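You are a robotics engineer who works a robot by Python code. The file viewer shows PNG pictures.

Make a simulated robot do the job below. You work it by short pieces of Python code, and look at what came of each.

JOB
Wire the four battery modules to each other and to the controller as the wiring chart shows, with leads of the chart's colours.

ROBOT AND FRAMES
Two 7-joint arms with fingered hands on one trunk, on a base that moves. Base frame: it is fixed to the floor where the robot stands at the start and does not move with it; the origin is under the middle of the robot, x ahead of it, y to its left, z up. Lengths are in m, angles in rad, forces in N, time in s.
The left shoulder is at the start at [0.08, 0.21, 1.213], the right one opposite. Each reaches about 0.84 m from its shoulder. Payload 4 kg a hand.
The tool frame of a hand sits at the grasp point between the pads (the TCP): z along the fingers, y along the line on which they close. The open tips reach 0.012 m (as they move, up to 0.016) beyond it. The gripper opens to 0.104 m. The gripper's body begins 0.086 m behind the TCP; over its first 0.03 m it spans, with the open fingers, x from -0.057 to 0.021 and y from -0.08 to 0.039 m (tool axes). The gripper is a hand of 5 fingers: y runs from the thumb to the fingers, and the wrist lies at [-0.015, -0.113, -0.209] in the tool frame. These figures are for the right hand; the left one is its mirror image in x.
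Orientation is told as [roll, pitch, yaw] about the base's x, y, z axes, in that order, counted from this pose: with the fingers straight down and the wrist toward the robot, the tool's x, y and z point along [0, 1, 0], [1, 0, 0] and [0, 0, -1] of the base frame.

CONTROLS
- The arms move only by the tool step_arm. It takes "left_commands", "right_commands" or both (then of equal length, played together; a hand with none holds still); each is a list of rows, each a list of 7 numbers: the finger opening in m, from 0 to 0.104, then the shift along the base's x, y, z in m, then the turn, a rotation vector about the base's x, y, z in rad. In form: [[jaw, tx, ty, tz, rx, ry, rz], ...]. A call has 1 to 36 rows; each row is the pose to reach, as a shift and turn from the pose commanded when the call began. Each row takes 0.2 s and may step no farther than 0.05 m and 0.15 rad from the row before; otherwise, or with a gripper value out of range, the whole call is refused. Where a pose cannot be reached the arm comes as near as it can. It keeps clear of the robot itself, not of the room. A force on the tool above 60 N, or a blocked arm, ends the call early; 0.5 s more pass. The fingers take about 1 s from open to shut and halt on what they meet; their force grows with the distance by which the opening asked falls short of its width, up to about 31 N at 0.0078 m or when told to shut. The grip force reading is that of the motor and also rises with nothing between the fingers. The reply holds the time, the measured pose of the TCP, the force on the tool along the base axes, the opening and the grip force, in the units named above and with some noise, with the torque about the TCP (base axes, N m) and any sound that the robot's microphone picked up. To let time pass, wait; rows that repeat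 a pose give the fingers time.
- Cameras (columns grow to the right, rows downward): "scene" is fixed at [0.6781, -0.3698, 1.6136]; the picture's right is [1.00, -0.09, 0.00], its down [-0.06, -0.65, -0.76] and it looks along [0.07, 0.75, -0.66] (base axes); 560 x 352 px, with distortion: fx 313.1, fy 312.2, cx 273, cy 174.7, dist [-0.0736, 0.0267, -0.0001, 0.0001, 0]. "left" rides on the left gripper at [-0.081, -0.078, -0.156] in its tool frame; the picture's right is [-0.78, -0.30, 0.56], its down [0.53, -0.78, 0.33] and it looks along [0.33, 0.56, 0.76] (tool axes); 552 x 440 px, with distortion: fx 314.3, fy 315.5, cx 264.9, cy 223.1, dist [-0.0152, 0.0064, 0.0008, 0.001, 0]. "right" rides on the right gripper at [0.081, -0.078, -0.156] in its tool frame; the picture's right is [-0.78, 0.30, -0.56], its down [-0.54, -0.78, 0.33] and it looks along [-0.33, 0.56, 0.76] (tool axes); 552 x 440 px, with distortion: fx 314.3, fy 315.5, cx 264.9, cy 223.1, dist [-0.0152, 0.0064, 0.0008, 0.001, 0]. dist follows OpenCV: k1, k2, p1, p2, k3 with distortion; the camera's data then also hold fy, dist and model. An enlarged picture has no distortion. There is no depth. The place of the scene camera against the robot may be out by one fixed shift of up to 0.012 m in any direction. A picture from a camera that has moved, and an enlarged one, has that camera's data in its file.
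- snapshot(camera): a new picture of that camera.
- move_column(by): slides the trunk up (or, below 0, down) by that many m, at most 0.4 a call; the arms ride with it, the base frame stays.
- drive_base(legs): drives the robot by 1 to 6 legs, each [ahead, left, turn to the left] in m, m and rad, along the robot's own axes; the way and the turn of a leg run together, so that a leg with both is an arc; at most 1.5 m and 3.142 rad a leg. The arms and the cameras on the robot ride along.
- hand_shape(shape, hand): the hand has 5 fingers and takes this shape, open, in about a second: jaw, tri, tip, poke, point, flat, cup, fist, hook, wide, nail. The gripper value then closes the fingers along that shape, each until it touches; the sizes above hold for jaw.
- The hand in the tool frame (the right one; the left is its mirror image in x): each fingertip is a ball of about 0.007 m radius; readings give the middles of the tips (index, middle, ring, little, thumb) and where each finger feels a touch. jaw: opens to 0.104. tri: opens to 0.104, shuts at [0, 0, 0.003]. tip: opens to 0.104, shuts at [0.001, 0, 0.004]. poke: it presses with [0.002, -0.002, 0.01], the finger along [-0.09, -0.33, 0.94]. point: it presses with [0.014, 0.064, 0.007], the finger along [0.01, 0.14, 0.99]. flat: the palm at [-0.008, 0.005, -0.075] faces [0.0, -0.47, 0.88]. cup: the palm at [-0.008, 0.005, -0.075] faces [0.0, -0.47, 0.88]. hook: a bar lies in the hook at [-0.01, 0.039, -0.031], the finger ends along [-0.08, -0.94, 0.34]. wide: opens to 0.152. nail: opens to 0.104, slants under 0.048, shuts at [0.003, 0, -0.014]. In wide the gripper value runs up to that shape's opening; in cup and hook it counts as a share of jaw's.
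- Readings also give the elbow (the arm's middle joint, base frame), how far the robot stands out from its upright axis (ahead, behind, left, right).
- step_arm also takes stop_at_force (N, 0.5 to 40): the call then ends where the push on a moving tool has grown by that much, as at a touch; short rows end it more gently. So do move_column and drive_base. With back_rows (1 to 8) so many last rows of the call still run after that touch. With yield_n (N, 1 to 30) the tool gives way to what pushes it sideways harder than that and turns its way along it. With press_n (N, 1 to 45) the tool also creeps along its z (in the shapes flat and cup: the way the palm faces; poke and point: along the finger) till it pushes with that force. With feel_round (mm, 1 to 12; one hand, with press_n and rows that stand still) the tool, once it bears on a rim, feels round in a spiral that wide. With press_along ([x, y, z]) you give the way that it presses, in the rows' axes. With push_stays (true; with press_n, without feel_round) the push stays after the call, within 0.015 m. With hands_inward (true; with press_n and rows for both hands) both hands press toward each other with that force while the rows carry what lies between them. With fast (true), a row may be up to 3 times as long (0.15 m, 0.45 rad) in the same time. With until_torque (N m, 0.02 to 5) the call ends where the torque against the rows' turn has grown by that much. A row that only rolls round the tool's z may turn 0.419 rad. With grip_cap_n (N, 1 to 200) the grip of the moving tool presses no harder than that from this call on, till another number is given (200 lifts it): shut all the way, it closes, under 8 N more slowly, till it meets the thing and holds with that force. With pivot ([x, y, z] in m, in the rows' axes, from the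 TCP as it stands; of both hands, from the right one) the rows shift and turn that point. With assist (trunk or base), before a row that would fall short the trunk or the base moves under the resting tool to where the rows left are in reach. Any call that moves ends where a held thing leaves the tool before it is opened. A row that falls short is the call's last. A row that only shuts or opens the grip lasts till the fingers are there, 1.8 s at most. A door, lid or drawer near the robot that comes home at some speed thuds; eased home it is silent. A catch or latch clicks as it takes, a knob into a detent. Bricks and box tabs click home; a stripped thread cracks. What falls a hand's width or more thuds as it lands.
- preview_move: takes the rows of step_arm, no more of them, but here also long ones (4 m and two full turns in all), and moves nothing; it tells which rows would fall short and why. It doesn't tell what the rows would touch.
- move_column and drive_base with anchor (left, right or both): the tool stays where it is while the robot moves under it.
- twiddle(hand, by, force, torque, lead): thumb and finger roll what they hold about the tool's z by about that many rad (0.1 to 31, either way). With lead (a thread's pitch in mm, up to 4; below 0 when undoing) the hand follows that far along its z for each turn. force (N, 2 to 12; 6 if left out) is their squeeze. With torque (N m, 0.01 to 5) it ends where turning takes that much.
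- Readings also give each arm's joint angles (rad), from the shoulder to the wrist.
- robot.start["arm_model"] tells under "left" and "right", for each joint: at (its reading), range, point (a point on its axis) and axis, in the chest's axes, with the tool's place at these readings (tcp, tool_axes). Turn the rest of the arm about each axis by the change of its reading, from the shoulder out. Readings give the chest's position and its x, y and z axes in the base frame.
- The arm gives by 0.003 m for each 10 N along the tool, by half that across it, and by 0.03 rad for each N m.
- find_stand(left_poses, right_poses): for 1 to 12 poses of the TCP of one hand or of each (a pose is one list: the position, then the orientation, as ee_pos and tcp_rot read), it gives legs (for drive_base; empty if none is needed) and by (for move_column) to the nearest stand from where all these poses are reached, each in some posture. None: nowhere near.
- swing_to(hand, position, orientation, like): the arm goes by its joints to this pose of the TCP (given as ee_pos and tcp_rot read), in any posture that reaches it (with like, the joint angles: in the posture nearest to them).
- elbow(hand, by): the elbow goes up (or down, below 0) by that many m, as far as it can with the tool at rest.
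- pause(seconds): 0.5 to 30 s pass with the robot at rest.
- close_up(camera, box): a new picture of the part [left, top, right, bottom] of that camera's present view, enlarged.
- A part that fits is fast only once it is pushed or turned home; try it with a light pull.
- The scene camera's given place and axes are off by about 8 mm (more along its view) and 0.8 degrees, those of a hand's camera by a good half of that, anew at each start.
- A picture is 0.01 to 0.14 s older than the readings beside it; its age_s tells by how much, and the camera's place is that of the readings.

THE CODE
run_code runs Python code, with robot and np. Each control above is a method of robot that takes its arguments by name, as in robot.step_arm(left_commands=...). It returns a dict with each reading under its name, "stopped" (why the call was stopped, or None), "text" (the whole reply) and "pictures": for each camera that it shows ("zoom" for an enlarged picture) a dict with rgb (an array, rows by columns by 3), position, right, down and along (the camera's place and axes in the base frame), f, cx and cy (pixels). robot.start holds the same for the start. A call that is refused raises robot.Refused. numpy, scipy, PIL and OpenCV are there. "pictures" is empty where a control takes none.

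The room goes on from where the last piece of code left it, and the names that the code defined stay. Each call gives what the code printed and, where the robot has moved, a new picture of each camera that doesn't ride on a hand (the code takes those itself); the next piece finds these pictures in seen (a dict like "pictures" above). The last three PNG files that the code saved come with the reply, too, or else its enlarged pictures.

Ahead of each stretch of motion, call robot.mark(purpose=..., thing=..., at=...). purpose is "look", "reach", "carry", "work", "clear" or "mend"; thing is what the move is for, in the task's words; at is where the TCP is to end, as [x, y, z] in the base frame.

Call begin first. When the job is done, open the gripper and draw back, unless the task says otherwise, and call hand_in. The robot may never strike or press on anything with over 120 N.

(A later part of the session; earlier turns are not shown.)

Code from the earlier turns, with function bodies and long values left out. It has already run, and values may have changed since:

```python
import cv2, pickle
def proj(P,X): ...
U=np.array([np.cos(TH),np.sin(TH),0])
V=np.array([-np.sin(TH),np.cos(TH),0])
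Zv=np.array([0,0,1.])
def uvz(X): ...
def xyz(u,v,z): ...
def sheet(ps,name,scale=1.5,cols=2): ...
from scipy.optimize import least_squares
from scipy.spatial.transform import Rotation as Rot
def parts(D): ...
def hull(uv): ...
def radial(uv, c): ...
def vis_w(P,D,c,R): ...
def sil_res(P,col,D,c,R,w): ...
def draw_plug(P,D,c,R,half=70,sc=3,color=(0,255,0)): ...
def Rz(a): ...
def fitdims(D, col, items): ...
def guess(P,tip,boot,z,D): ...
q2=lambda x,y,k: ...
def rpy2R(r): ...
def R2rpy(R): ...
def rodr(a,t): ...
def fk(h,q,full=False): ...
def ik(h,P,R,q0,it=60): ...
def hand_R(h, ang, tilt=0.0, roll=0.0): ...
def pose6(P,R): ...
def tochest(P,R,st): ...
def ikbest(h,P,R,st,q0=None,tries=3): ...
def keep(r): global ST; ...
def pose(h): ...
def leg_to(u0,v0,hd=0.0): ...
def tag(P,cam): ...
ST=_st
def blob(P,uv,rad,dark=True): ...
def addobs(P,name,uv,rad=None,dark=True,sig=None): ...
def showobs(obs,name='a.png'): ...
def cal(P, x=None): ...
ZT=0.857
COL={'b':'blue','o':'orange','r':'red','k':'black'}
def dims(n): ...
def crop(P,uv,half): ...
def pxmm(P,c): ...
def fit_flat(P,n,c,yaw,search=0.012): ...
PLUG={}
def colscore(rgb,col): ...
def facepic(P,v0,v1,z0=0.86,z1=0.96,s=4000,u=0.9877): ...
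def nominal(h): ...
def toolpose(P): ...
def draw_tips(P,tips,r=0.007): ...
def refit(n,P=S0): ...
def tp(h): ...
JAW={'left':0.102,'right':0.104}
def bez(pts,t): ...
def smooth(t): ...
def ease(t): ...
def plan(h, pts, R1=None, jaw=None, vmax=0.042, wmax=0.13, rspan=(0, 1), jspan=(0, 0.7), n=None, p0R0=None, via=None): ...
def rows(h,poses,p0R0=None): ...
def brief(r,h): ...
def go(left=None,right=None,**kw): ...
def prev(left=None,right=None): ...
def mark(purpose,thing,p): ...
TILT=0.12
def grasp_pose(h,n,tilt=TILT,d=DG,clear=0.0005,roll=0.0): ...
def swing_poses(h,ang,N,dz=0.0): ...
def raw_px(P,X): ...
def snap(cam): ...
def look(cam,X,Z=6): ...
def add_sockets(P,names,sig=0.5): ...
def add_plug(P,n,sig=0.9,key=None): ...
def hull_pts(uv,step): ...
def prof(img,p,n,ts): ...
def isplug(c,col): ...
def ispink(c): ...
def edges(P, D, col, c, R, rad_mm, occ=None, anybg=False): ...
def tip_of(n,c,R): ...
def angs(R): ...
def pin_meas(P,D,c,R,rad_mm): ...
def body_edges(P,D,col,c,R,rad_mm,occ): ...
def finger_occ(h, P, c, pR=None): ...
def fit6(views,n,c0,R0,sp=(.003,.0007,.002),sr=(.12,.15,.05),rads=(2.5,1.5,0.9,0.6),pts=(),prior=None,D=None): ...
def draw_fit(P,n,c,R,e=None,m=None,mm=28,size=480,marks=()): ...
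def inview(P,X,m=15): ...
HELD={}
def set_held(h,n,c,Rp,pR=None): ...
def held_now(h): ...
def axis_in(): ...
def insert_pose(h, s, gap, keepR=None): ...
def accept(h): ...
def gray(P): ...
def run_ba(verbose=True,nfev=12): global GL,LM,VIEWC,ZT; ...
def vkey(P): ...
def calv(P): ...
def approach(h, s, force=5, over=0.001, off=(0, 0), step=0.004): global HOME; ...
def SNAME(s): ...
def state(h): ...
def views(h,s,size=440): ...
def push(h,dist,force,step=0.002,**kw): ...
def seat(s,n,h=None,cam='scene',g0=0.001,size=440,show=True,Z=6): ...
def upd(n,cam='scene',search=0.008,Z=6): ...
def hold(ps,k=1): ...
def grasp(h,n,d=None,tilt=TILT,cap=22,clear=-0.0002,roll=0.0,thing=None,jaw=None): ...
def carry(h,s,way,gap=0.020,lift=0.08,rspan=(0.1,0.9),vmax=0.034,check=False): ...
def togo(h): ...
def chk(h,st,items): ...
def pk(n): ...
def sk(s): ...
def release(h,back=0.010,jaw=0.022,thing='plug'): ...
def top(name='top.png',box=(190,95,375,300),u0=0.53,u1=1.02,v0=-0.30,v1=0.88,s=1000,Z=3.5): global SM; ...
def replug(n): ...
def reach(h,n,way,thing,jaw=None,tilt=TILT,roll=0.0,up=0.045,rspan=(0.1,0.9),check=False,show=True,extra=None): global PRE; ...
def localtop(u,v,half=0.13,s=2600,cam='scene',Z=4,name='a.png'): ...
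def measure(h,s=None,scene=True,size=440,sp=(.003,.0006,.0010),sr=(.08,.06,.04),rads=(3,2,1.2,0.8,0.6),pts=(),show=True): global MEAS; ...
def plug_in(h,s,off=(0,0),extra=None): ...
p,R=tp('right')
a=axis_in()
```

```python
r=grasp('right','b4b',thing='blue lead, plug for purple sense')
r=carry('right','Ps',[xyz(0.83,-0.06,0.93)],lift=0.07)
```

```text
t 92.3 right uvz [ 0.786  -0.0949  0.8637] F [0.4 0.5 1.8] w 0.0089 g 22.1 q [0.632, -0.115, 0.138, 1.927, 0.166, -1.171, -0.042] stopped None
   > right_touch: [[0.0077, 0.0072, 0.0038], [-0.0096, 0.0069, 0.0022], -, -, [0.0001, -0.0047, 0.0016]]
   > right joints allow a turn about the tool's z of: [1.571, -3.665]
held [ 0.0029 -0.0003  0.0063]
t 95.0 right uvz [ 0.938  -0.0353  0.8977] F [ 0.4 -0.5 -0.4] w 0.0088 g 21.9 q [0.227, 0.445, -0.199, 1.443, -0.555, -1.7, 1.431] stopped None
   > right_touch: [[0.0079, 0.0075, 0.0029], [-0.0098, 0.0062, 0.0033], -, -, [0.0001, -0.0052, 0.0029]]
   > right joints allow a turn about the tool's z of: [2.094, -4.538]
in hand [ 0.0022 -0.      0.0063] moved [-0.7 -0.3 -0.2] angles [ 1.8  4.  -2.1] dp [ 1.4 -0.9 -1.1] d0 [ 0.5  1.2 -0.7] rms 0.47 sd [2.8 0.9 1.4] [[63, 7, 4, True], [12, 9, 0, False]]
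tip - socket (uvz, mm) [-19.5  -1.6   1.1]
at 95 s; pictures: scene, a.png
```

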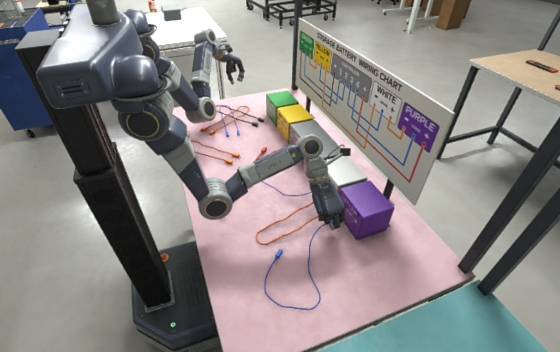

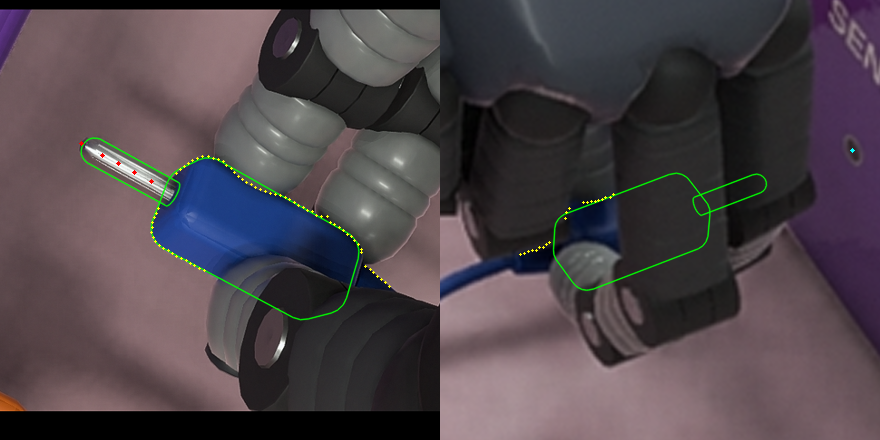

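```python
def draw_fit(P,n,c,R,e=None,m=None,mm=28,size=480,marks=(),ctr=0.006):
    D=dims(n);k=pxmm(P,c);sc=size/(2*mm*k);cc=proj(P,c+R[:,0]*ctr);o=cc-mm*k
    im=cv2.warpAffine(P['rgb'],np.array([[sc,0,-o[0]*sc],[0,sc,-o[1]*sc]]),(size,size),flags=cv2.INTER_CUBIC)
    if np.median(im)<90: im=(255*(im/255.)**0.65).astype(np.uint8)
    for p in parts(D)[:3]:
        h=(hull(proj(P,p@R.T+c))-o)*sc;cv2.polylines(im,[np.round(h*16).astype(np.int32)],True,(0,255,0),1,cv2.LINE_AA,4)
    pt=lambda a,col,r:cv2.circle(im,tuple(int(round(b)) for b in (a-o)*sc),r,col,-1)
    for q,_ in (e or []):
        for a in q: pt(a,(255,255,0),1)
    if m:
        for q,_ in m[0]+([m[1]] if m[1] else []): pt(q,(255,0,0),2)
    for X in marks: pt(proj(P,X),(0,255,255),2)
    return im
def measure_hand(h,s,**kw):
    measure(h,s,scene=False,show=False,sr=(.06,.025,.04),sp=(.003,.0006,.0008),**kw);M=MEAS;n=HELD[h]['n']
    Ps=cal(look('scene',M['c'],6))
    sheet([draw_fit(M['vs'][0][0],n,M['c'],M['R'],mm=30,size=440),draw_fit(Ps,n,M['c']+M['dp'],M['R'],mm=26,size=440,ctr=-0.012)],'a.png',1,2)
measure_hand('right','Ps')
```

```text
in hand [ 0.0022 -0.0002  0.0061] moved [-0.8 -0.1  0.1] angles [-0.5  0.  -1.5] dp [ 0.5  1.2 -0.7] d0 [ 0.5  1.2 -0.7] rms 0.44 sd [0.8 0.9 1.2] [[63, 8, 4, True]]
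tip - socket (uvz, mm) [-20.5  -0.5  -0.3]
at 95 s; pictures: a.png
```

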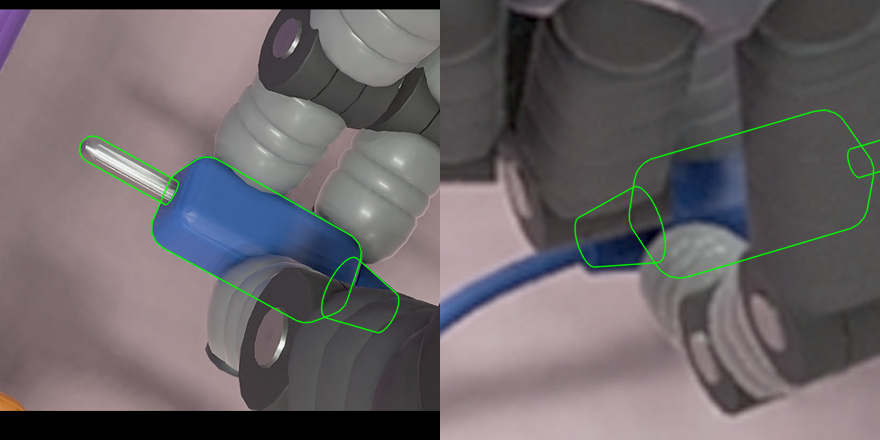

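```python
r=plug_in('right','Ps',off=(0.0006,0.0006))
upd('b4a',search=0.02)
P=localtop(0.76,0.0,0.14,1500,Z=3.3)
```

```text
t 97.5 right uvz [ 0.969  -0.0337  0.8969] F [-2.5 -0.6  0.9] w 0.0085 g 22.5 q [0.204, 0.538, -0.192, 1.311, -0.541, -1.67, 1.456] stopped stopped in row 9 (right hand): the force on the tool changed by as much as was asked; the commanded pose now lies on the row's line, as far along as the tool got
   > right_touch: [[0.0084, 0.006, 0.0024], [-0.0095, 0.0069, 0.0036], -, -, [-0.0007, -0.0057, 0.003]]
   > right joints allow a turn about the tool's z of: [1.745, -4.189]
   > stopped in row 9 (right hand): the force on the tool changed by as much as was asked; the commanded pose now lies on the row's line, as far along as the tool got
   to home (uvz, mm) [ 4.3 -1.3  1.6]
t 99.8 right uvz [ 0.9761 -0.0357  0.8968] F [-19.6   1.4   4.6] w 0.0078 g 21.9 q [0.192, 0.583, -0.187, 1.237, -0.538, -1.663, 1.471] stopped None
   > right_touch: [[0.0068, 0.006, 0.0034], [-0.0082, 0.0073, 0.0035], -, -, [-0.0054, -0.0044, 0.0017]]
   > right joints allow a turn about the tool's z of: [1.571, -3.665]
   to home (uvz, mm) [-3.8  0.2  2.7]
no snap
b4a scene [ 0.7559 -0.0625  0.8573] 40.5 shift [-0.6  1.1] err 0.05
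at 100 s; pictures: scene, a.png
```

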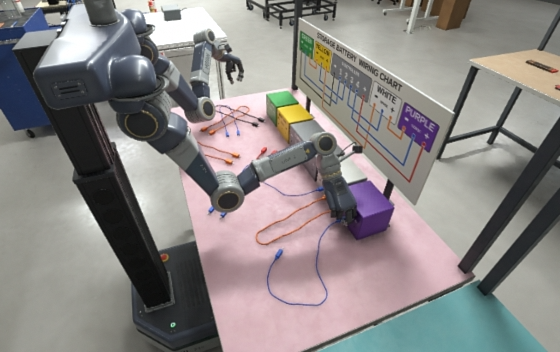

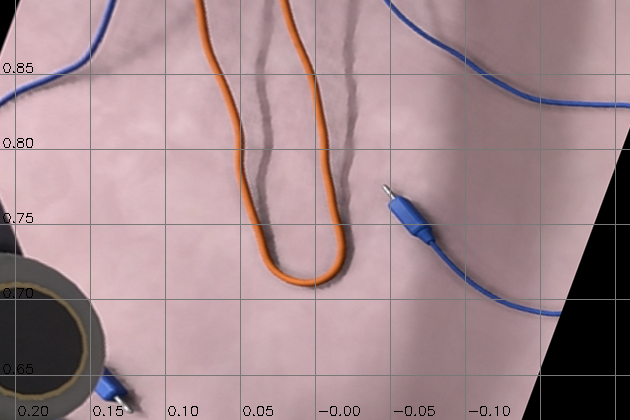

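```python
print(uvz(np.array(r['right_torque'])),r['right_fingertips'])
def overlay_seat(h,s,n,gap=0.0):
    D=dims(n);a=axis_in();R0=np.c_[a,np.cross(Zv,a),Zv];c0=LM[s]-a*(D['L']/2+gap)
    sheet([draw_fit(cal(look(cam,c0-a*0.01,Z)),n,c0,R0,mm=mm,size=480,ctr=-0.012) for cam,Z,mm in((h,5,30),('scene',6,34))],'a.png',1,2)
overlay_seat('right','Ps','b4b')
```

```text
[ 0.0316  0.0014 -0.22  ] [[0.007, 0.0102, 0.0029], [-0.009, 0.0114, 0.003], [-0.0244, -0.0051, -0.0651], [-0.0366, -0.0048, -0.0711], [-0.0074, -0.0094, 0.0021]]
at 100 s; pictures: a.png
```

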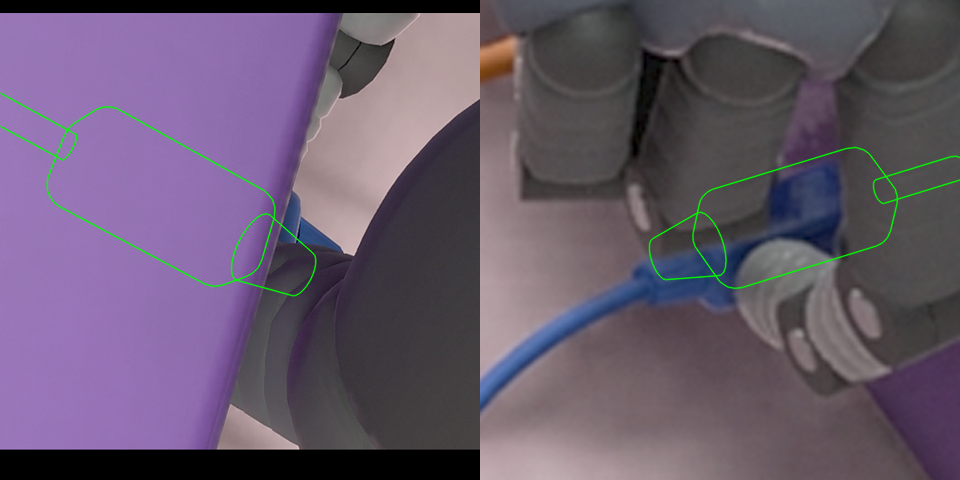

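```python
def fused(h): return (tp(h)[0]+pose(h)[0])/2
def regrip_push(h,s,n,gap=0.003,tilt=0.3,d=0.020):
    global HOME
    D=dims(n);a=axis_in();p,R=tp(h);corr=p-fused(h)
    R1=hand_R(h,np.arctan2(a@V,a@U),tilt);g=LM[s]-a*(gap+d)+Zv*0.004+corr
    mark('mend','%s lead, plug in %s'%(COL[n[0]],SNAME(s)),g)
    b=p-a*0.009+Zv*0.001
    ps=[(0.0,p-a*0.005+Zv*0.001,R),(0.008,b,R),(D['W']+0.007,b,R)]
    go(**{h:ps});JAW[h]=D['W']+0.007
    p,R=tp(h);g=LM[s]-a*(gap+d)+Zv*0.004+(p-fused(h))
    r=go(**{h:hold(plan(h,[g],R1,n=3))+[(0.0,g,R1)]},grip_cap_n=22)
    HOME=LM[s]-a*d+Zv*0.004;state(h);return r
r=regrip_push('right','Ps','b4b')
overlay_seat('right','Ps','b4b',0.003)
```

```text
t 101.0 right uvz [ 0.9758 -0.032   0.8975] F [-1.4  0.4 -0.2] w 0.0181 g 0.1 q [0.194, 0.56, -0.188, 1.278, -0.539, -1.662, 1.466] stopped None
   > right_touch: [[0.0149, 0.0251, -0.0088], -, -, -, -]
   > right joints allow a turn about the tool's z of: [1.745, -4.189]
t 103.5 right uvz [ 0.9677 -0.0358  0.8976] F [0.6 0.9 0.8] w 0.0048 g 22.0 q [0.22, 0.41, -0.182, 1.45, -0.557, -1.531, 1.545] stopped None
   > right_touch: [[0.0088, 0.0048, 0.0038], [-0.0093, 0.0055, 0.0031], -, -, [-0.0005, -0.0069, 0.0032]]
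   > right joints allow a turn about the tool's z of: [1.92, -4.538]
   to home (uvz, mm) [ 2.4  1.  -1.4]
at 104 s; pictures: scene, a.png
```

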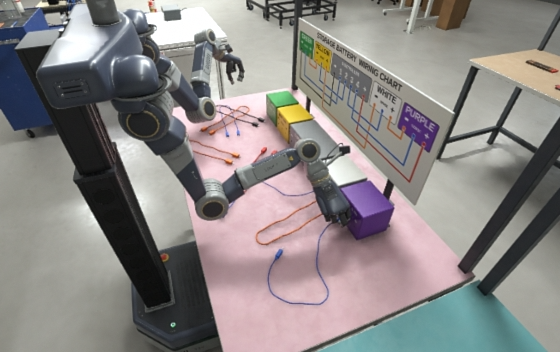

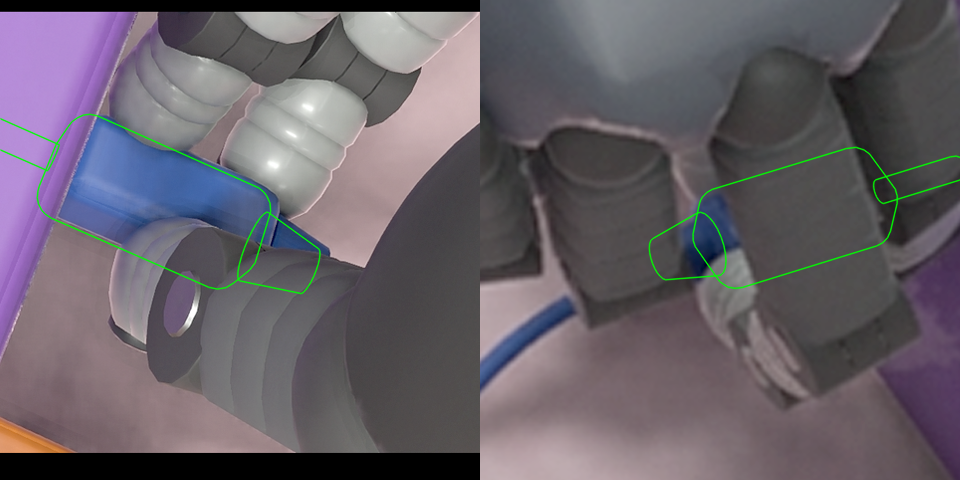

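```python
mark('work','blue lead, plug into purple sense',HOME)
r=push('right',0.015,20,step=0.003);print(uvz(np.array(r['right_torque'])),r['right_fingertips'])
overlay_seat('right','Ps','b4b',0.0)
```

```text
t 105.0 right uvz [ 0.9732 -0.0357  0.898 ] F [-17.3   0.2   3.8] w 0.0047 g 21.9 q [0.211, 0.449, -0.178, 1.395, -0.559, -1.532, 1.559] stopped None
   > right_touch: [[0.0077, 0.0042, 0.0043], [-0.0105, 0.0051, 0.0024], -, -, [-0.0053, -0.0071, 0.0018]]
   > right joints allow a turn about the tool's z of: [1.92, -4.538]
   to home (uvz, mm) [-3.1  1.9 -1. ]
[ 0.0151  0.0165 -0.11  ] [[0.0083, 0.0077, 0.0042], [-0.0092, 0.0102, 0.0039], [-0.0253, -0.0053, -0.0646], [-0.037, -0.0048, -0.0704], [-0.0051, -0.0121, 0.0026]]
at 105 s; pictures: scene, a.png
```

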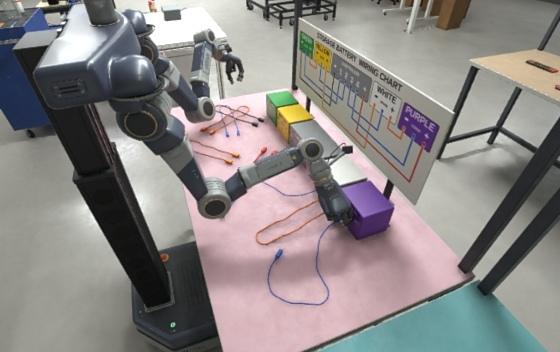

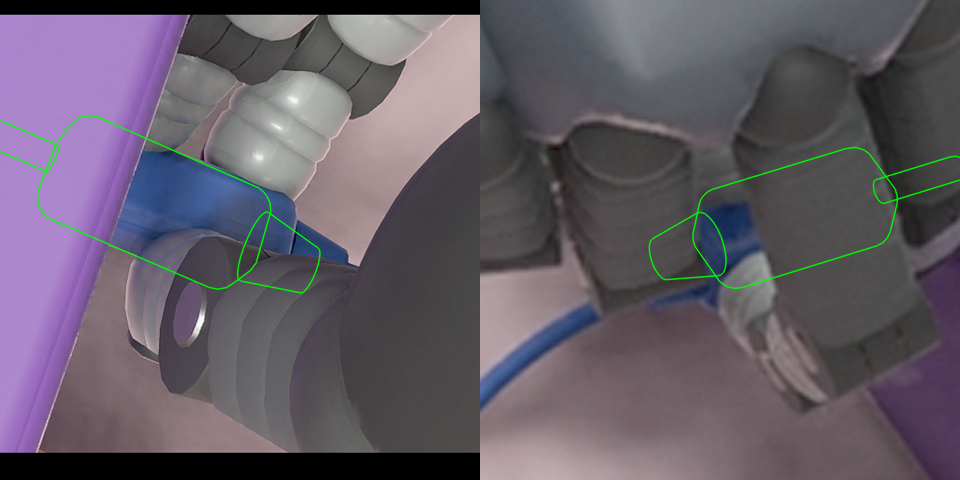

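```python
p,R=tp('right');a=axis_in();mark('mend','blue lead, plug in purple sense',p-a*0.012)
b=p-a*0.009+Zv*0.001+V*0.001
r=go(right=[(0.0,p-a*0.005+Zv*0.001,R),(0.008,b,R),(0.021,b,R),(0.021,b-a*0.006,R),(0.021,b-a*0.006,R)])
def fit_in_socket(h,s,n,g0=0.003,pitch=0.08,yaw=0.0,scene=True):
    D=dims(n);col=COL[n[0]];a=axis_in();R0=np.c_[a,np.cross(Zv,a),Zv];pp=parts(D);p,R=tp(h);d0=fused(h)-p
    def un(x):
        Rp=R0@Rot.from_rotvec([x[1],-x[2],x[3]]).as_matrix();return LM[s]+a*0.005+R0@[0,x[4],x[5]]-Rp[:,0]*(0.005+x[0]+D['L']/2),Rp
    x=np.r_[g0,0,pitch,yaw,0,0,d0];c,Rp=un(x)
    vs=[(cal(look(cam,c,Z)),w) for cam,Z,w in ((h,5,1),('scene',6,0))[:2 if scene else 1]]
    for rad in (3,2,1.2,0.8):
        c,Rp=un(x);E=[(P,body_edges(P,D,col,c-w*x[6:],Rp,rad,finger_occ(h,P,c)),pxmm(P,c),w) for P,w in vs]
        def f(x):
            c,Rp=un(x);res=[(x[:6]-[g0,0,pitch,yaw,0,0])/[.004,.1,.1,.1,.0004,.0004],(x[6:]-d0)/.0008]
            for P,e,k,w in E:
                for (q,nn),pi in zip(e,(0,1)):
                    if len(q): res.append(((proj(P,pp[pi]@Rp.T+c-w*x[6:])@nn.T).max(0)-(q*nn).sum(1))/(0.5*k+0.7))
            return np.concatenate(res)
        x=least_squares(f,x,loss='cauchy',f_scale=0.7,x_scale=[.001,.03,.03,.03]+[.001]*5,max_nfev=15).x
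    c,Rp=un(x);print('gap',round(x[0]*1e3,1),'angles',angs(Rp),'centre-socket',(uvz(c-LM[s])*1e3).round(1),'dp',(uvz(x[6:])*1e3).round(1),'in tool',R.T@(c-x[6:]-p))
    sheet([draw_fit(P,n,c-w*x[6:],Rp,e,mm=30,size=480,ctr=-0.008) for P,e,k,w in E],'a.png',1,2)
    return c,Rp,x[6:]
cS,RS,dS=fit_in_socket('right','Ps','b4b')
```

```text
t 107.7 right uvz [ 0.9671 -0.0359  0.8978] F [-1.   0.3  0.4] w 0.0213 g 0.1 q [0.215, 0.408, -0.18, 1.456, -0.562, -1.532, 1.548] stopped None
   > right joints allow a turn about the tool's z of: [1.92, -4.538]
gap 4.0 angles [ 1.1  1.4 -3.2] centre-socket [-17.8  -0.4  -0.5] dp [0.5 1.4 2.1] in tool [ 0.0013 -0.0004  0.0098]
at 108 s; pictures: scene, a.png
```

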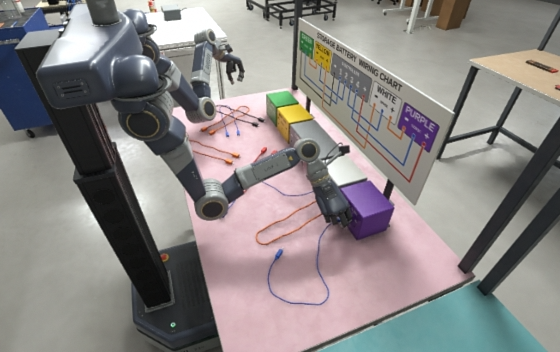

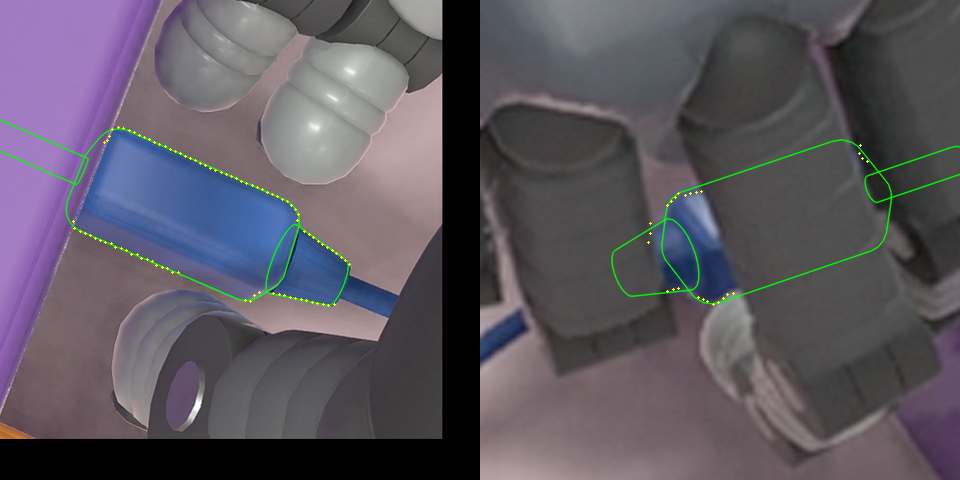

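```python
p,R=tp('right');a=axis_in();print(uvz(fused('right')))
R1=hand_R('right',np.arctan2(a@V,a@U),0.22);g=p-Zv*0.0038+V*0.001-a*0.0003
mark('mend','blue lead, plug in purple sense',g)
r=go(right=hold(plan('right',[g],R1,n=2))+[(0.0,g,R1)],grip_cap_n=29)
HOME=fused('right')+a*0.004;mark('work','blue lead, plug into purple sense',HOME)
r=push('right',0.015,22,step=0.004);print(uvz(np.array(r['right_torque'])),r['right_fingertips'])
overlay_seat('right','Ps','b4b',0.0)
```

```text
[ 0.967  -0.0344  0.8973]
t 109.9 right uvz [ 0.9639 -0.0337  0.8933] F [-3.7 -1.1  0.2] w 0.0072 g 28.8 q [0.202, 0.461, -0.178, 1.393, -0.553, -1.599, 1.515] stopped None
   > right_touch: [[0.0063, 0.0075, 0.0041], [-0.0083, 0.0069, 0.0039], -, -, [-0.001, -0.0045, 0.0022]]
   > right joints allow a turn about the tool's z of: [1.92, -4.538]
t 111.7 right uvz [ 0.9696 -0.037   0.8943] F [ 1.7 -1.7  3.3] w 0.0016 g 29.1 q [0.197, 0.489, -0.169, 1.354, -0.559, -1.616, 1.527] stopped stopped in row 4 (right hand): the force on the tool changed by as much as was asked; the commanded pose now lies on the row's line, as far along as the tool got
   > right_touch: [[0.0111, 0.0046, 0.0041], [-0.0056, 0.0062, 0.0042], -, -, [0.0008, -0.0058, 0.0028]]
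   > right joints allow a turn about the tool's z of: [1.745, -4.363]
   > heard: snap
   > stopped in row 4 (right hand): the force on the tool changed by as much as was asked; the commanded pose now lies on the row's line, as far along as the tool got
   to home (uvz, mm) [-0.8  2.7 -0.1]
[ 0.0152 -0.0563 -0.13  ] [[0.0121, 0.0074, 0.0041], [-0.0058, 0.01, 0.0037], [-0.0248, -0.0036, -0.065], [-0.0369, -0.0051, -0.0707], [0.0003, -0.0106, 0.0033]]
at 112 s; pictures: scene, a.png
```

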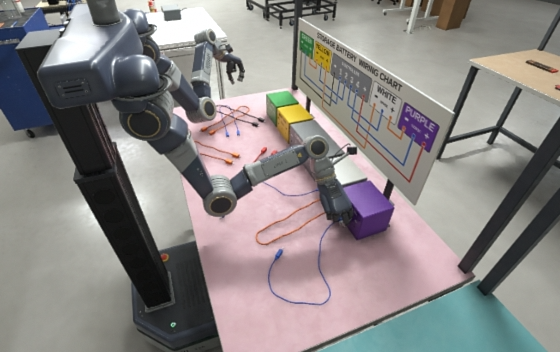

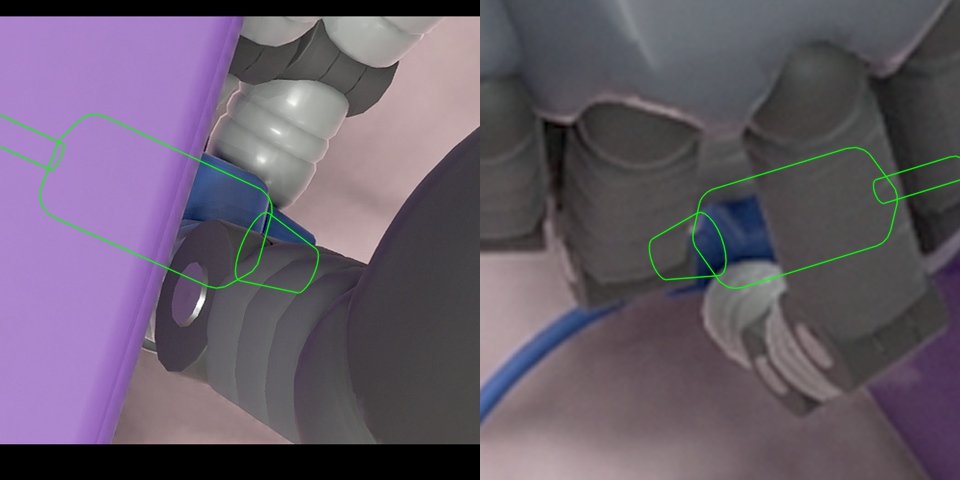

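```python
def release(h,back=None,jaw=0.022,thing='plug'):
    p,R=tp(h);a=axis_in();mark('clear',thing,p-a*0.02+Zv*0.04)
    if back is None: back=float(np.clip(-np.array(ST[h+'_ft_force'])@a*0.0007+0.002,0.002,0.013))
    ps=[(0.0,p-a*back*0.6,R)] if back>0.005 else []
    r=go(**{h:ps+[(0.008,p-a*back,R),(jaw,p-a*back,R)]});HELD.pop(h,None);return r
r=release('right',thing='blue lead, plug in purple sense')
p,R=tp('right');a=axis_in();DG=0.018
r=reach('right','b4a',[p+Zv*0.08-a*0.01,xyz(0.87,-0.05,0.98)],'blue lead, plug for controller 4',tilt=0.10,extra=lambda:seat('Ps','b4b',show=False))
```

```text
t 113.2 right uvz [ 0.9667 -0.0361  0.8916] F [ 1.3  0.6 -0.1] w 0.0235 g 0.2 q [0.199, 0.48, -0.169, 1.36, -0.559, -1.614, 1.524] stopped None
   > right joints allow a turn about the tool's z of: [1.92, -4.363]
t 115.7 right uvz [ 0.7512 -0.065   0.9093] F [ 0.1 -0.1 -0.1] w 0.0263 g 0.0 q [0.59, -0.237, 0.075, 2.187, -0.023, -1.299, 0.237] stopped None
   > right joints allow a turn about the tool's z of: [1.047, -1.571]
b4a right [ 0.7558 -0.0625  0.8573] 40.0 shift [-0.2  0. ] err 0.02
Ps gap mm 0.0 side [-0.   0.3] [ 1.4  1.8 -3.1] 0.2 [[76, 18, 0, False]] [0.4 0.8 1.1]
at 116 s; pictures: scene, a.png
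```

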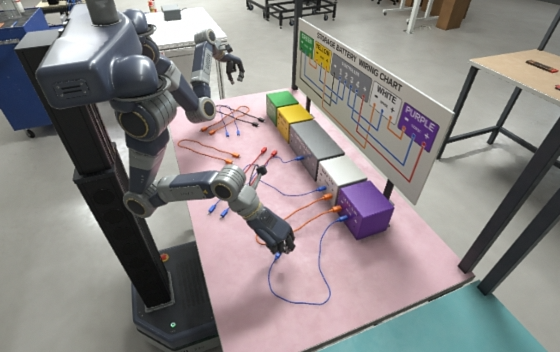

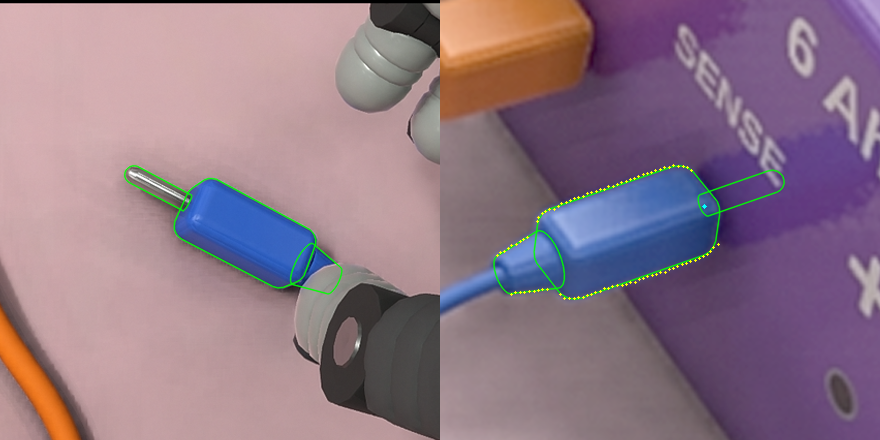

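```python
def carry(h,s,way,gap=0.020,lift=0.08,rspan=(0.1,0.9),vmax=0.034,check=False):
    p,R=tp(h);pi_,Ri=insert_pose(h,s,gap);a=axis_in();pi_=pi_+Zv*0.001
    ps=hold(plan(h,[p+Zv*lift]+list(way)+[pi_-a*0.03+Zv*0.035,pi_],Ri,0.0,vmax=vmax,rspan=rspan),2)
    txt=robot.preview_move(**{h+'_commands':rows(h,ps)})['text']
    if check or not txt.startswith('every row'):
        print(len(ps),txt);print(np.array([uvz(a[1]) for a in ps]).round(3).tolist());return None
    mark('carry','%s lead, plug to %s'%(COL[HELD[h]['n'][0]],SNAME(s)),pi_)
    r=go(**{h:ps})
    measure_hand(h,s) if h=='right' else measure(h,s)
    return r
r=grasp('right','b4a',tilt=0.10,cap=26,clear=-0.001,thing='blue lead, plug for controller 4')
r=carry('right','C4',[xyz(0.78,-0.02,1.03),xyz(0.85,0.2,1.0)],lift=0.12,vmax=0.038)
```

```text
t 118.6 right uvz [ 0.7514 -0.0657  0.8632] F [-0.2 -0.4  1.5] w 0.0065 g 26.1 q [0.583, -0.298, 0.066, 2.063, -0.042, -1.115, 0.269] stopped None
   > right_touch: [[0.0085, 0.005, 0.0035], [-0.0048, 0.0057, 0.0031], -, -, [0.0007, -0.0071, 0.0034]]
   > right joints allow a turn about the tool's z of: [1.396, -1.745]
held [ 0.0036 -0.0003  0.0053]
t 124.0 right uvz [0.9372 0.2463 0.8967] F [-0.7  0.4  0.1] w 0.0058 g 25.8 q [-0.953, 0.787, 0.763, 1.08, -1.173, -1.759, 1.78] stopped None
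   > right_touch: [[0.0099, 0.0071, 0.0048], [-0.0066, 0.0053, 0.0027], -, -, [0.0016, -0.0058, 0.0032]]
   > right joints allow a turn about the tool's z of: [1.396, -5.236]
in hand [ 0.0045 -0.001   0.0066] moved [ 0.9  0.7 -1.2] angles [-0.5 -0.2 -2.5] dp [ 0.5  0.6 -0.3] d0 [ 0.5  0.6 -0.3] rms 0.45 sd [0.9 1.1 1.8] [[65, 8, 4, True]]
tip - socket (uvz, mm) [-17.5   0.5  -1.2]
at 124 s; pictures: scene, a.png
```

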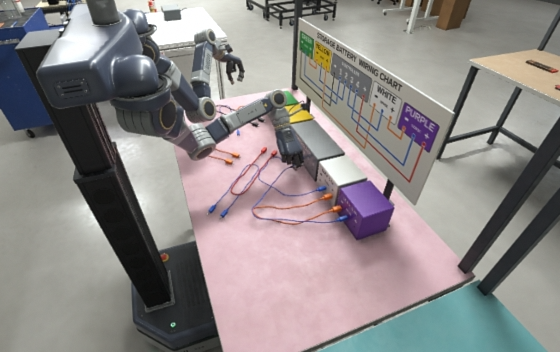

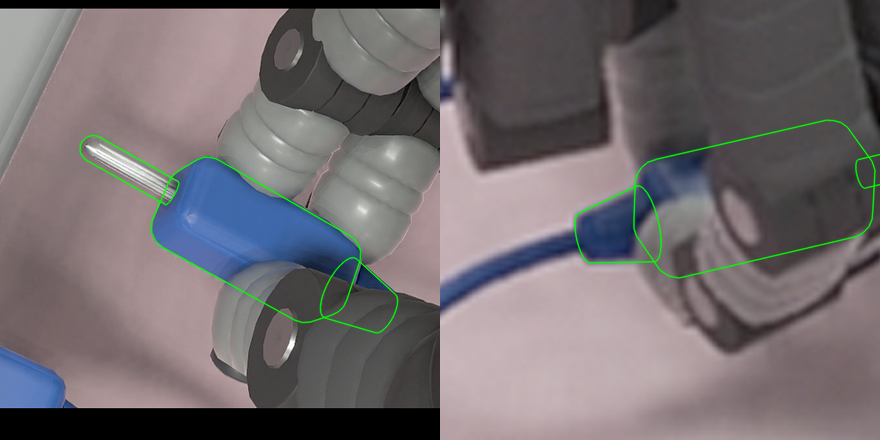

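```python
def push(h,dist,force,step=0.0035,rise=0.001,**kw):
    p,R=tp(h);a=axis_in();N=int(np.ceil(abs(dist)/step))
    r=go(**{h:[(JAW[h],p+(a*dist+Zv*rise)*k/N,R) for k in range(1,N+1)]},stop_at_force=force,**kw);state(h);return r
def plug_in(h,s,off=(0,0),extra=None):
    r=approach(h,s,off=(off[0],off[1]+0.0008));n=HELD[h]['n'];D=dims(n);t=togo(h)
    if t<D['pl']-0.004:
        r=push(h,t+(extra or (0.012 if n[0]=='b' else 0.009)),20);print('SNAP' if 'snap' in r['text'] else 'no snap')
    else: print('pin not in')
    return r
r=plug_in('right','C4')
overlay_seat('right','C4','b4a',0.0)
```

```text
t 126.4 right uvz [0.9652 0.2448 0.8963] F [-2.2  1.5 -0.5] w 0.0052 g 26.2 q [-0.874, 0.846, 0.74, 0.972, -1.183, -1.714, 1.791] stopped stopped in row 9 (right hand): the force on the tool changed by as much as was asked; the commanded pose now lies on the row's line, as far along as the tool got
   > right_touch: [[0.0101, 0.0046, 0.0041], [-0.0069, 0.0047, 0.0032], -, -, [0.0014, -0.0067, 0.0034]]
   > right joints allow a turn about the tool's z of: [1.222, -4.887]
   > stopped in row 9 (right hand): the force on the tool changed by as much as was asked; the commanded pose now lies on the row's line, as far along as the tool got
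   to home (uvz, mm) [4.4 0.  1.8]
t 127.9 right uvz [0.9752 0.2461 0.897 ] F [-13.5   1.6   1.9] w 0.0071 g 26.5 q [-0.827, 0.888, 0.728, 0.885, -1.196, -1.698, 1.812] stopped None
   > right_touch: [[0.0073, 0.0046, 0.0031], [-0.013, 0.0047, 0.0032], -, -, [-0.0052, -0.007, 0.0022]]
   > right joints allow a turn about the tool's z of: [1.047, -4.538]
   > heard: snap
   to home (uvz, mm) [-7.  -0.9  2.1]
SNAP
at 128 s; pictures: scene, a.png
```

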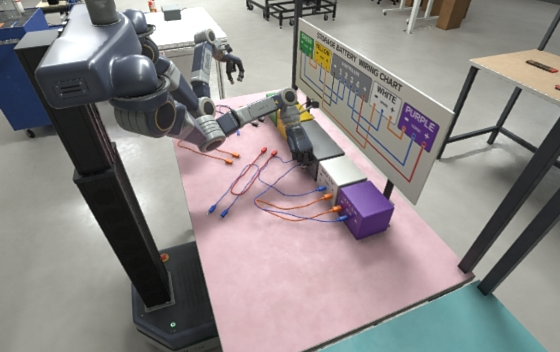

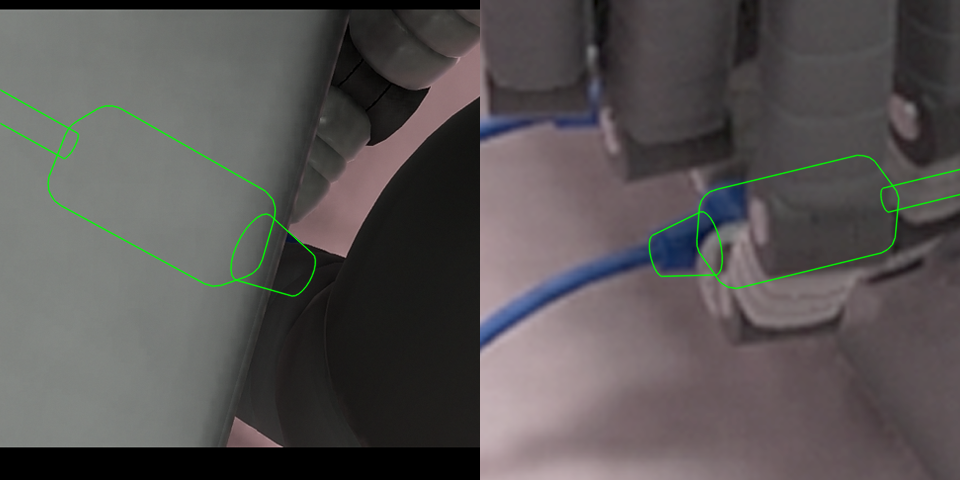

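```python
upd('rb',search=0.012);upd('ra',search=0.012)
r=release('right',jaw=0.019,thing='blue lead, plug in controller 4')
p,R=tp('right');a=axis_in();DG=0.0175
r=reach('right','rb',[p+Zv*0.075-a*0.012,xyz(0.91,0.32,0.97)],'red lead, plug for controller plus',jaw=0.027,extra=lambda:seat('C4','b4a',show=False))
```

```text
rb scene [0.9081 0.3843 0.8588] 41.2 shift [0.1 0.9] err 0.08
ra scene [0.8767 0.4174 0.8588] 43.2 shift [0.2 0. ] err 0.07
t 129.4 right uvz [0.9699 0.2449 0.8992] F [-0.4 -0.5 -0.3] w 0.019 g 0.1 q [-0.857, 0.859, 0.73, 0.949, -1.185, -1.709, 1.796] stopped None
   > right joints allow a turn about the tool's z of: [1.222, -4.887]
t 132.6 right uvz [0.9047 0.3841 0.9067] F [ 1.   0.3 -1.1] w 0.0265 g 0.0 q [-1.206, 0.681, 0.609, 1.227, -1.011, -1.595, 1.426] stopped None
   > right joints allow a turn about the tool's z of: [1.571, -4.538]
rb right [0.9075 0.3861 0.8588] 40.2 shift [-0.6  1.9] err 0.03
C4 gap mm -0.2 side [-0.2 -0.1] [ 0.4 -0.1 -0.1] 0.22 [[81, 18, 0, False]] [0.4 0.7 0.6]
at 133 s; pictures: scene, a.png
```

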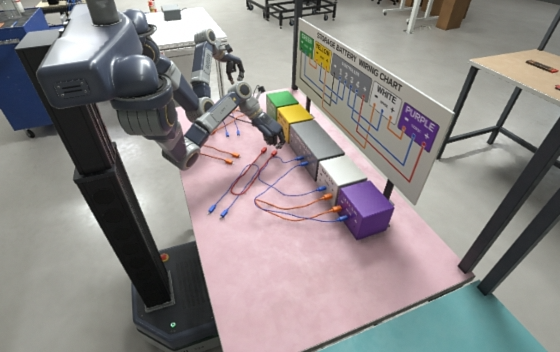

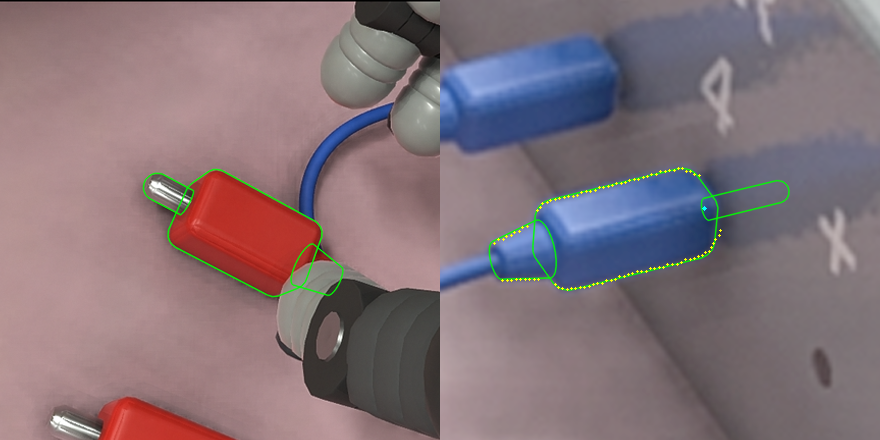

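```python
c,y=PLUG['rb'];Rp=Rz(y)
def flatview(P,c,Rp,z,half=0.05,s=4500):
    n=int(2*half*s);a=half-np.arange(n)/s
    X=c*[1,1,0]+z*Zv+a[:,None,None]*Rp[:,0]+a[None,:,None]*Rp[:,1];m=proj(P,X).astype(np.float32)
    return cv2.remap(P['rgb'],m[...,0],m[...,1],cv2.INTER_CUBIC).copy(),(lambda x,y:(int((half-y)*s),int((half-x)*s)))
def landing(h,n,d=None,opening=None,z=0.003,half=0.05):
    c,y=PLUG[n];Rp=Rz(y);D=dims(n);d=d or DG;o=(opening or JAW[h])/2+0.007;s=1 if h=='left' else -1;ims=[]
    for cam,Z in ((h,3),('scene',6)):
        im,px=flatview(cal(look(cam,c,Z)),c,Rp,ZT+z,half,225/half)
        x0=D['L']/2-d
        for x_,y_ in ((x0+0.0085,s*o),(x0-0.009,s*o),(x0,-s*o)): cv2.circle(im,px(x_,y_),int(0.007*225/half),(0,255,0),1)
        cv2.rectangle(im,px(D['L']/2,D['W']/2),px(-D['L']/2,-D['W']/2),(255,255,0),1);ims.append(im)
    sheet(ims,'a.png',1,2)
landing('right','rb')
```

```text
at 133 s; pictures: a.png
```

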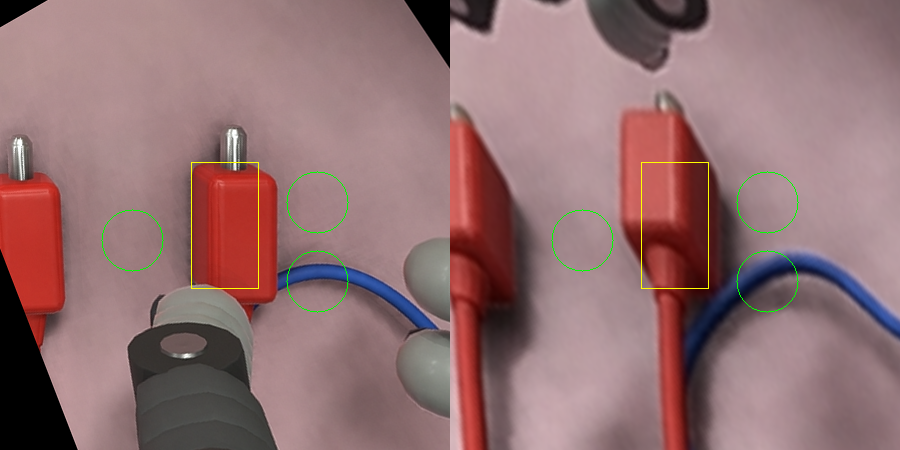

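```python
def grasp(h,n,d=None,tilt=TILT,cap=22,clear=-0.0002,roll=0.0,thing=None,jaw=None,scoop=0.0,close=True):
    d=d or DG;g,Rg=grasp_pose(h,n,tilt,d,clear,roll);p,R=tp(h);dz=np.clip(pose(h)[0][2]-p[2],-0.003,0.003)/2
    g=g-Zv*dz;mark('reach',thing or COL[n[0]]+' lead, plug',g);c,y=PLUG[n];f=Rz(y)[:,0]*scoop
    ps=plan(h,[g+f+Zv*min(0.025,(p[2]-g[2])*0.6),g+f],Rg,jaw,vmax=0.014)
    if scoop: ps+=[(ps[-1][0],g+f*k,Rg) for k in (0.85,0.4,0.0)]
    ps=hold(ps)+([(0.0,g,Rg)] if close else [])
    r=go(**{h:ps},grip_cap_n=cap)
    set_held(h,n,c-Zv*dz,Rz(y),(g,Rg));HELD[h]['c'][1]=-0.0003;HELD[h]['tilt']=tilt;print('held',HELD[h]['c'])
    return r
r=grasp('right','rb',clear=0.0003,thing='red lead, plug for controller plus',scoop=0.010,d=0.017)
p=tp('right')[0];sheet([look('right',p,4.5),look('scene',p,6)],'a.png',1,2)
```

```text
t 135.8 right uvz [0.9075 0.3823 0.8652] F [-0.7  0.8 -0.6] w 0.0071 g 21.7 q [-1.194, 0.642, 0.614, 1.133, -0.988, -1.515, 1.531] stopped None
   > right_touch: [[0.0096, 0.0073, 0.0046], [-0.0095, 0.0074, 0.004], -, -, [-0.0002, -0.008, 0.0033]]
   > right joints allow a turn about the tool's z of: [1.571, -4.363]
held [ 0.0024 -0.0003  0.0051]
at 136 s; pictures: scene, a.png
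```

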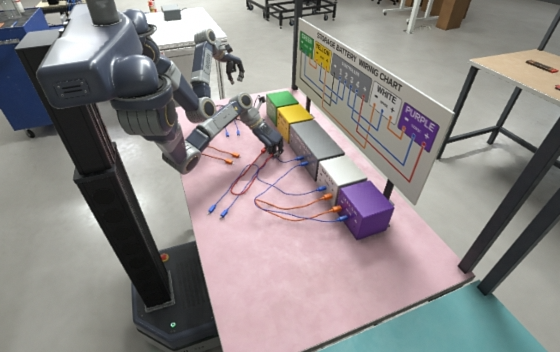

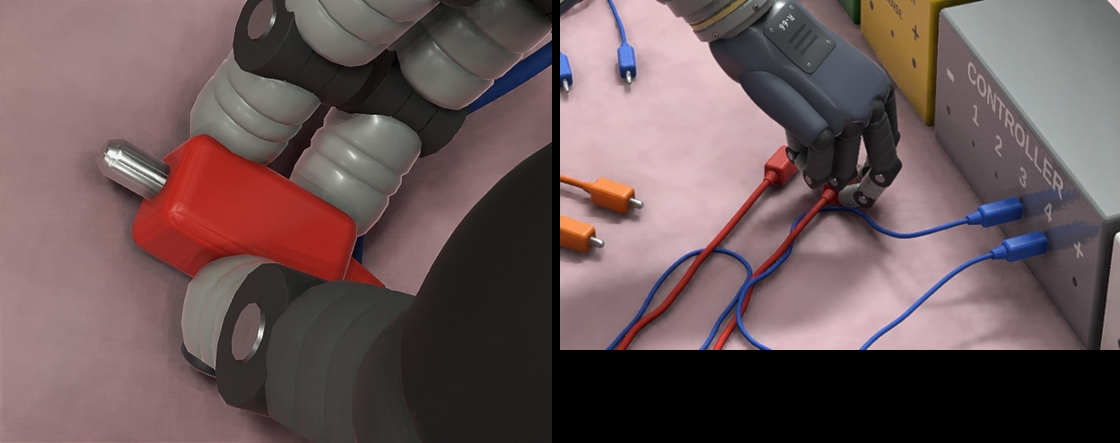

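```python
r=carry('right','C+',[xyz(0.90,0.30,0.97)],lift=0.08,vmax=0.03)
```

```text
t 138.6 right uvz [0.9392 0.2053 0.8962] F [ 1.3 -0.3  0.5] w 0.007 g 21.7 q [-0.927, 0.714, 0.773, 1.203, -1.143, -1.723, 1.702] stopped None
   > right_touch: [[0.0098, 0.0087, 0.0037], [-0.0088, 0.0071, 0.004], -, -, [0.0, -0.0078, 0.0028]]
   > right joints allow a turn about the tool's z of: [1.571, -5.236]
in hand [ 0.0012 -0.0006  0.0065] moved [-1.   0.3 -1.5] angles [-1.   0.2 -1.8] dp [ 0.5  0.8 -0.4] d0 [ 0.5  0.8 -0.4] rms 0.26 sd [0.9 1.  1.4] [[70, 7, 2, True]]
tip - socket (uvz, mm) [-23.3  -0.1  -1.8]
at 139 s; pictures: scene, a.png
```

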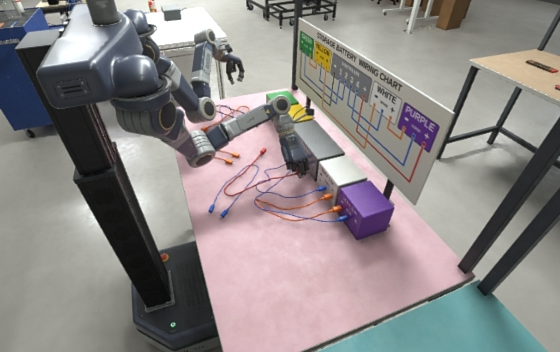

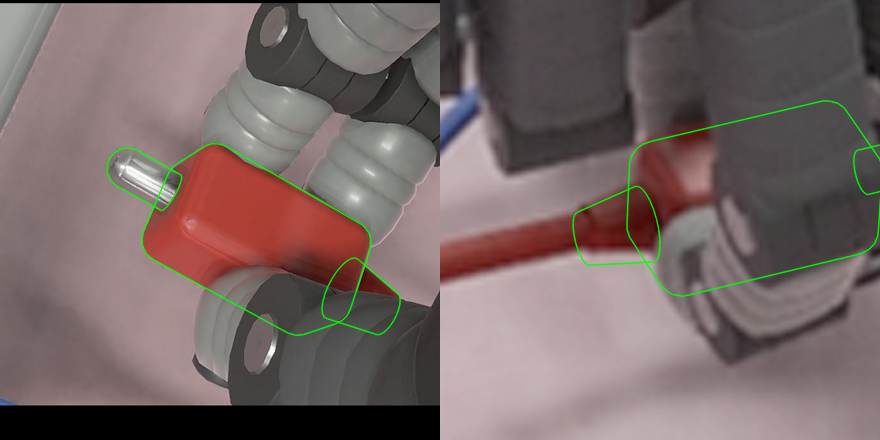

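```python
r=plug_in('right','C+',off=(-0.0005,-0.0007))
upd('ra',search=0.02)
P=localtop(0.78,0.30,0.19,1400,Z=3)
```

```text
t 141.0 right uvz [0.9686 0.2037 0.8974] F [-1.1 -0.5  0.2] w 0.0065 g 22.5 q [-0.841, 0.784, 0.745, 1.082, -1.162, -1.677, 1.7] stopped stopped in row 9 (right hand): the force on the tool changed by as much as was asked; the commanded pose now lies on the row's line, as far along as the tool got
   > right_touch: [[0.0091, 0.0073, 0.0037], [-0.0085, 0.0076, 0.0041], -, -, [-0.0007, -0.0079, 0.0024]]
   > right joints allow a turn about the tool's z of: [1.396, -4.887]
   > stopped in row 9 (right hand): the force on the tool changed by as much as was asked; the commanded pose now lies on the row's line, as far along as the tool got
   to home (uvz, mm) [ 4.  -0.5  0.4]
t 142.3 right uvz [0.9731 0.2028 0.9   ] F [-18.2  -2.3   0.3] w 0.0059 g 22.2 q [-0.805, 0.817, 0.737, 1.023, -1.171, -1.676, 1.705] stopped None
   > right_touch: [[0.0092, 0.0071, 0.0038], [-0.0101, 0.0084, 0.0047], -, -, [-0.004, -0.0071, 0.0029]]
   > right joints allow a turn about the tool's z of: [1.222, -4.712]
   to home (uvz, mm) [-0.5  0.4 -0.7]
no snap
ra scene [0.8735 0.4144 0.8588] 42.7 shift [-3.2 -3. ] err 0.1
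at 143 s; pictures: scene, a.png
```

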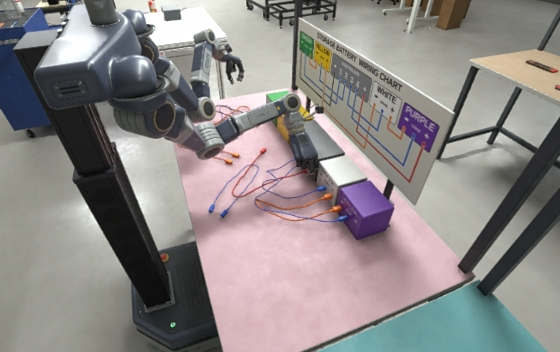

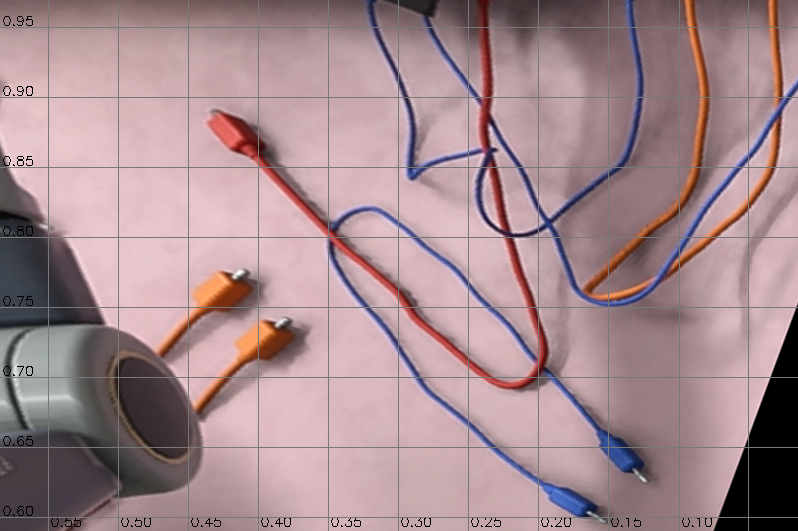

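```python
print(uvz(np.array(r['right_torque'])),r['right_fingertips'])
overlay_seat('right','C+','rb',0.0)
```

```text
[ 0.0123  0.0797 -0.17  ] [[0.0086, 0.0111, 0.0045], [-0.0092, 0.0116, 0.0038], [-0.0246, -0.0053, -0.0653], [-0.036, -0.0062, -0.0693], [-0.005, -0.0114, 0.003]]
at 143 s; pictures: a.png
```

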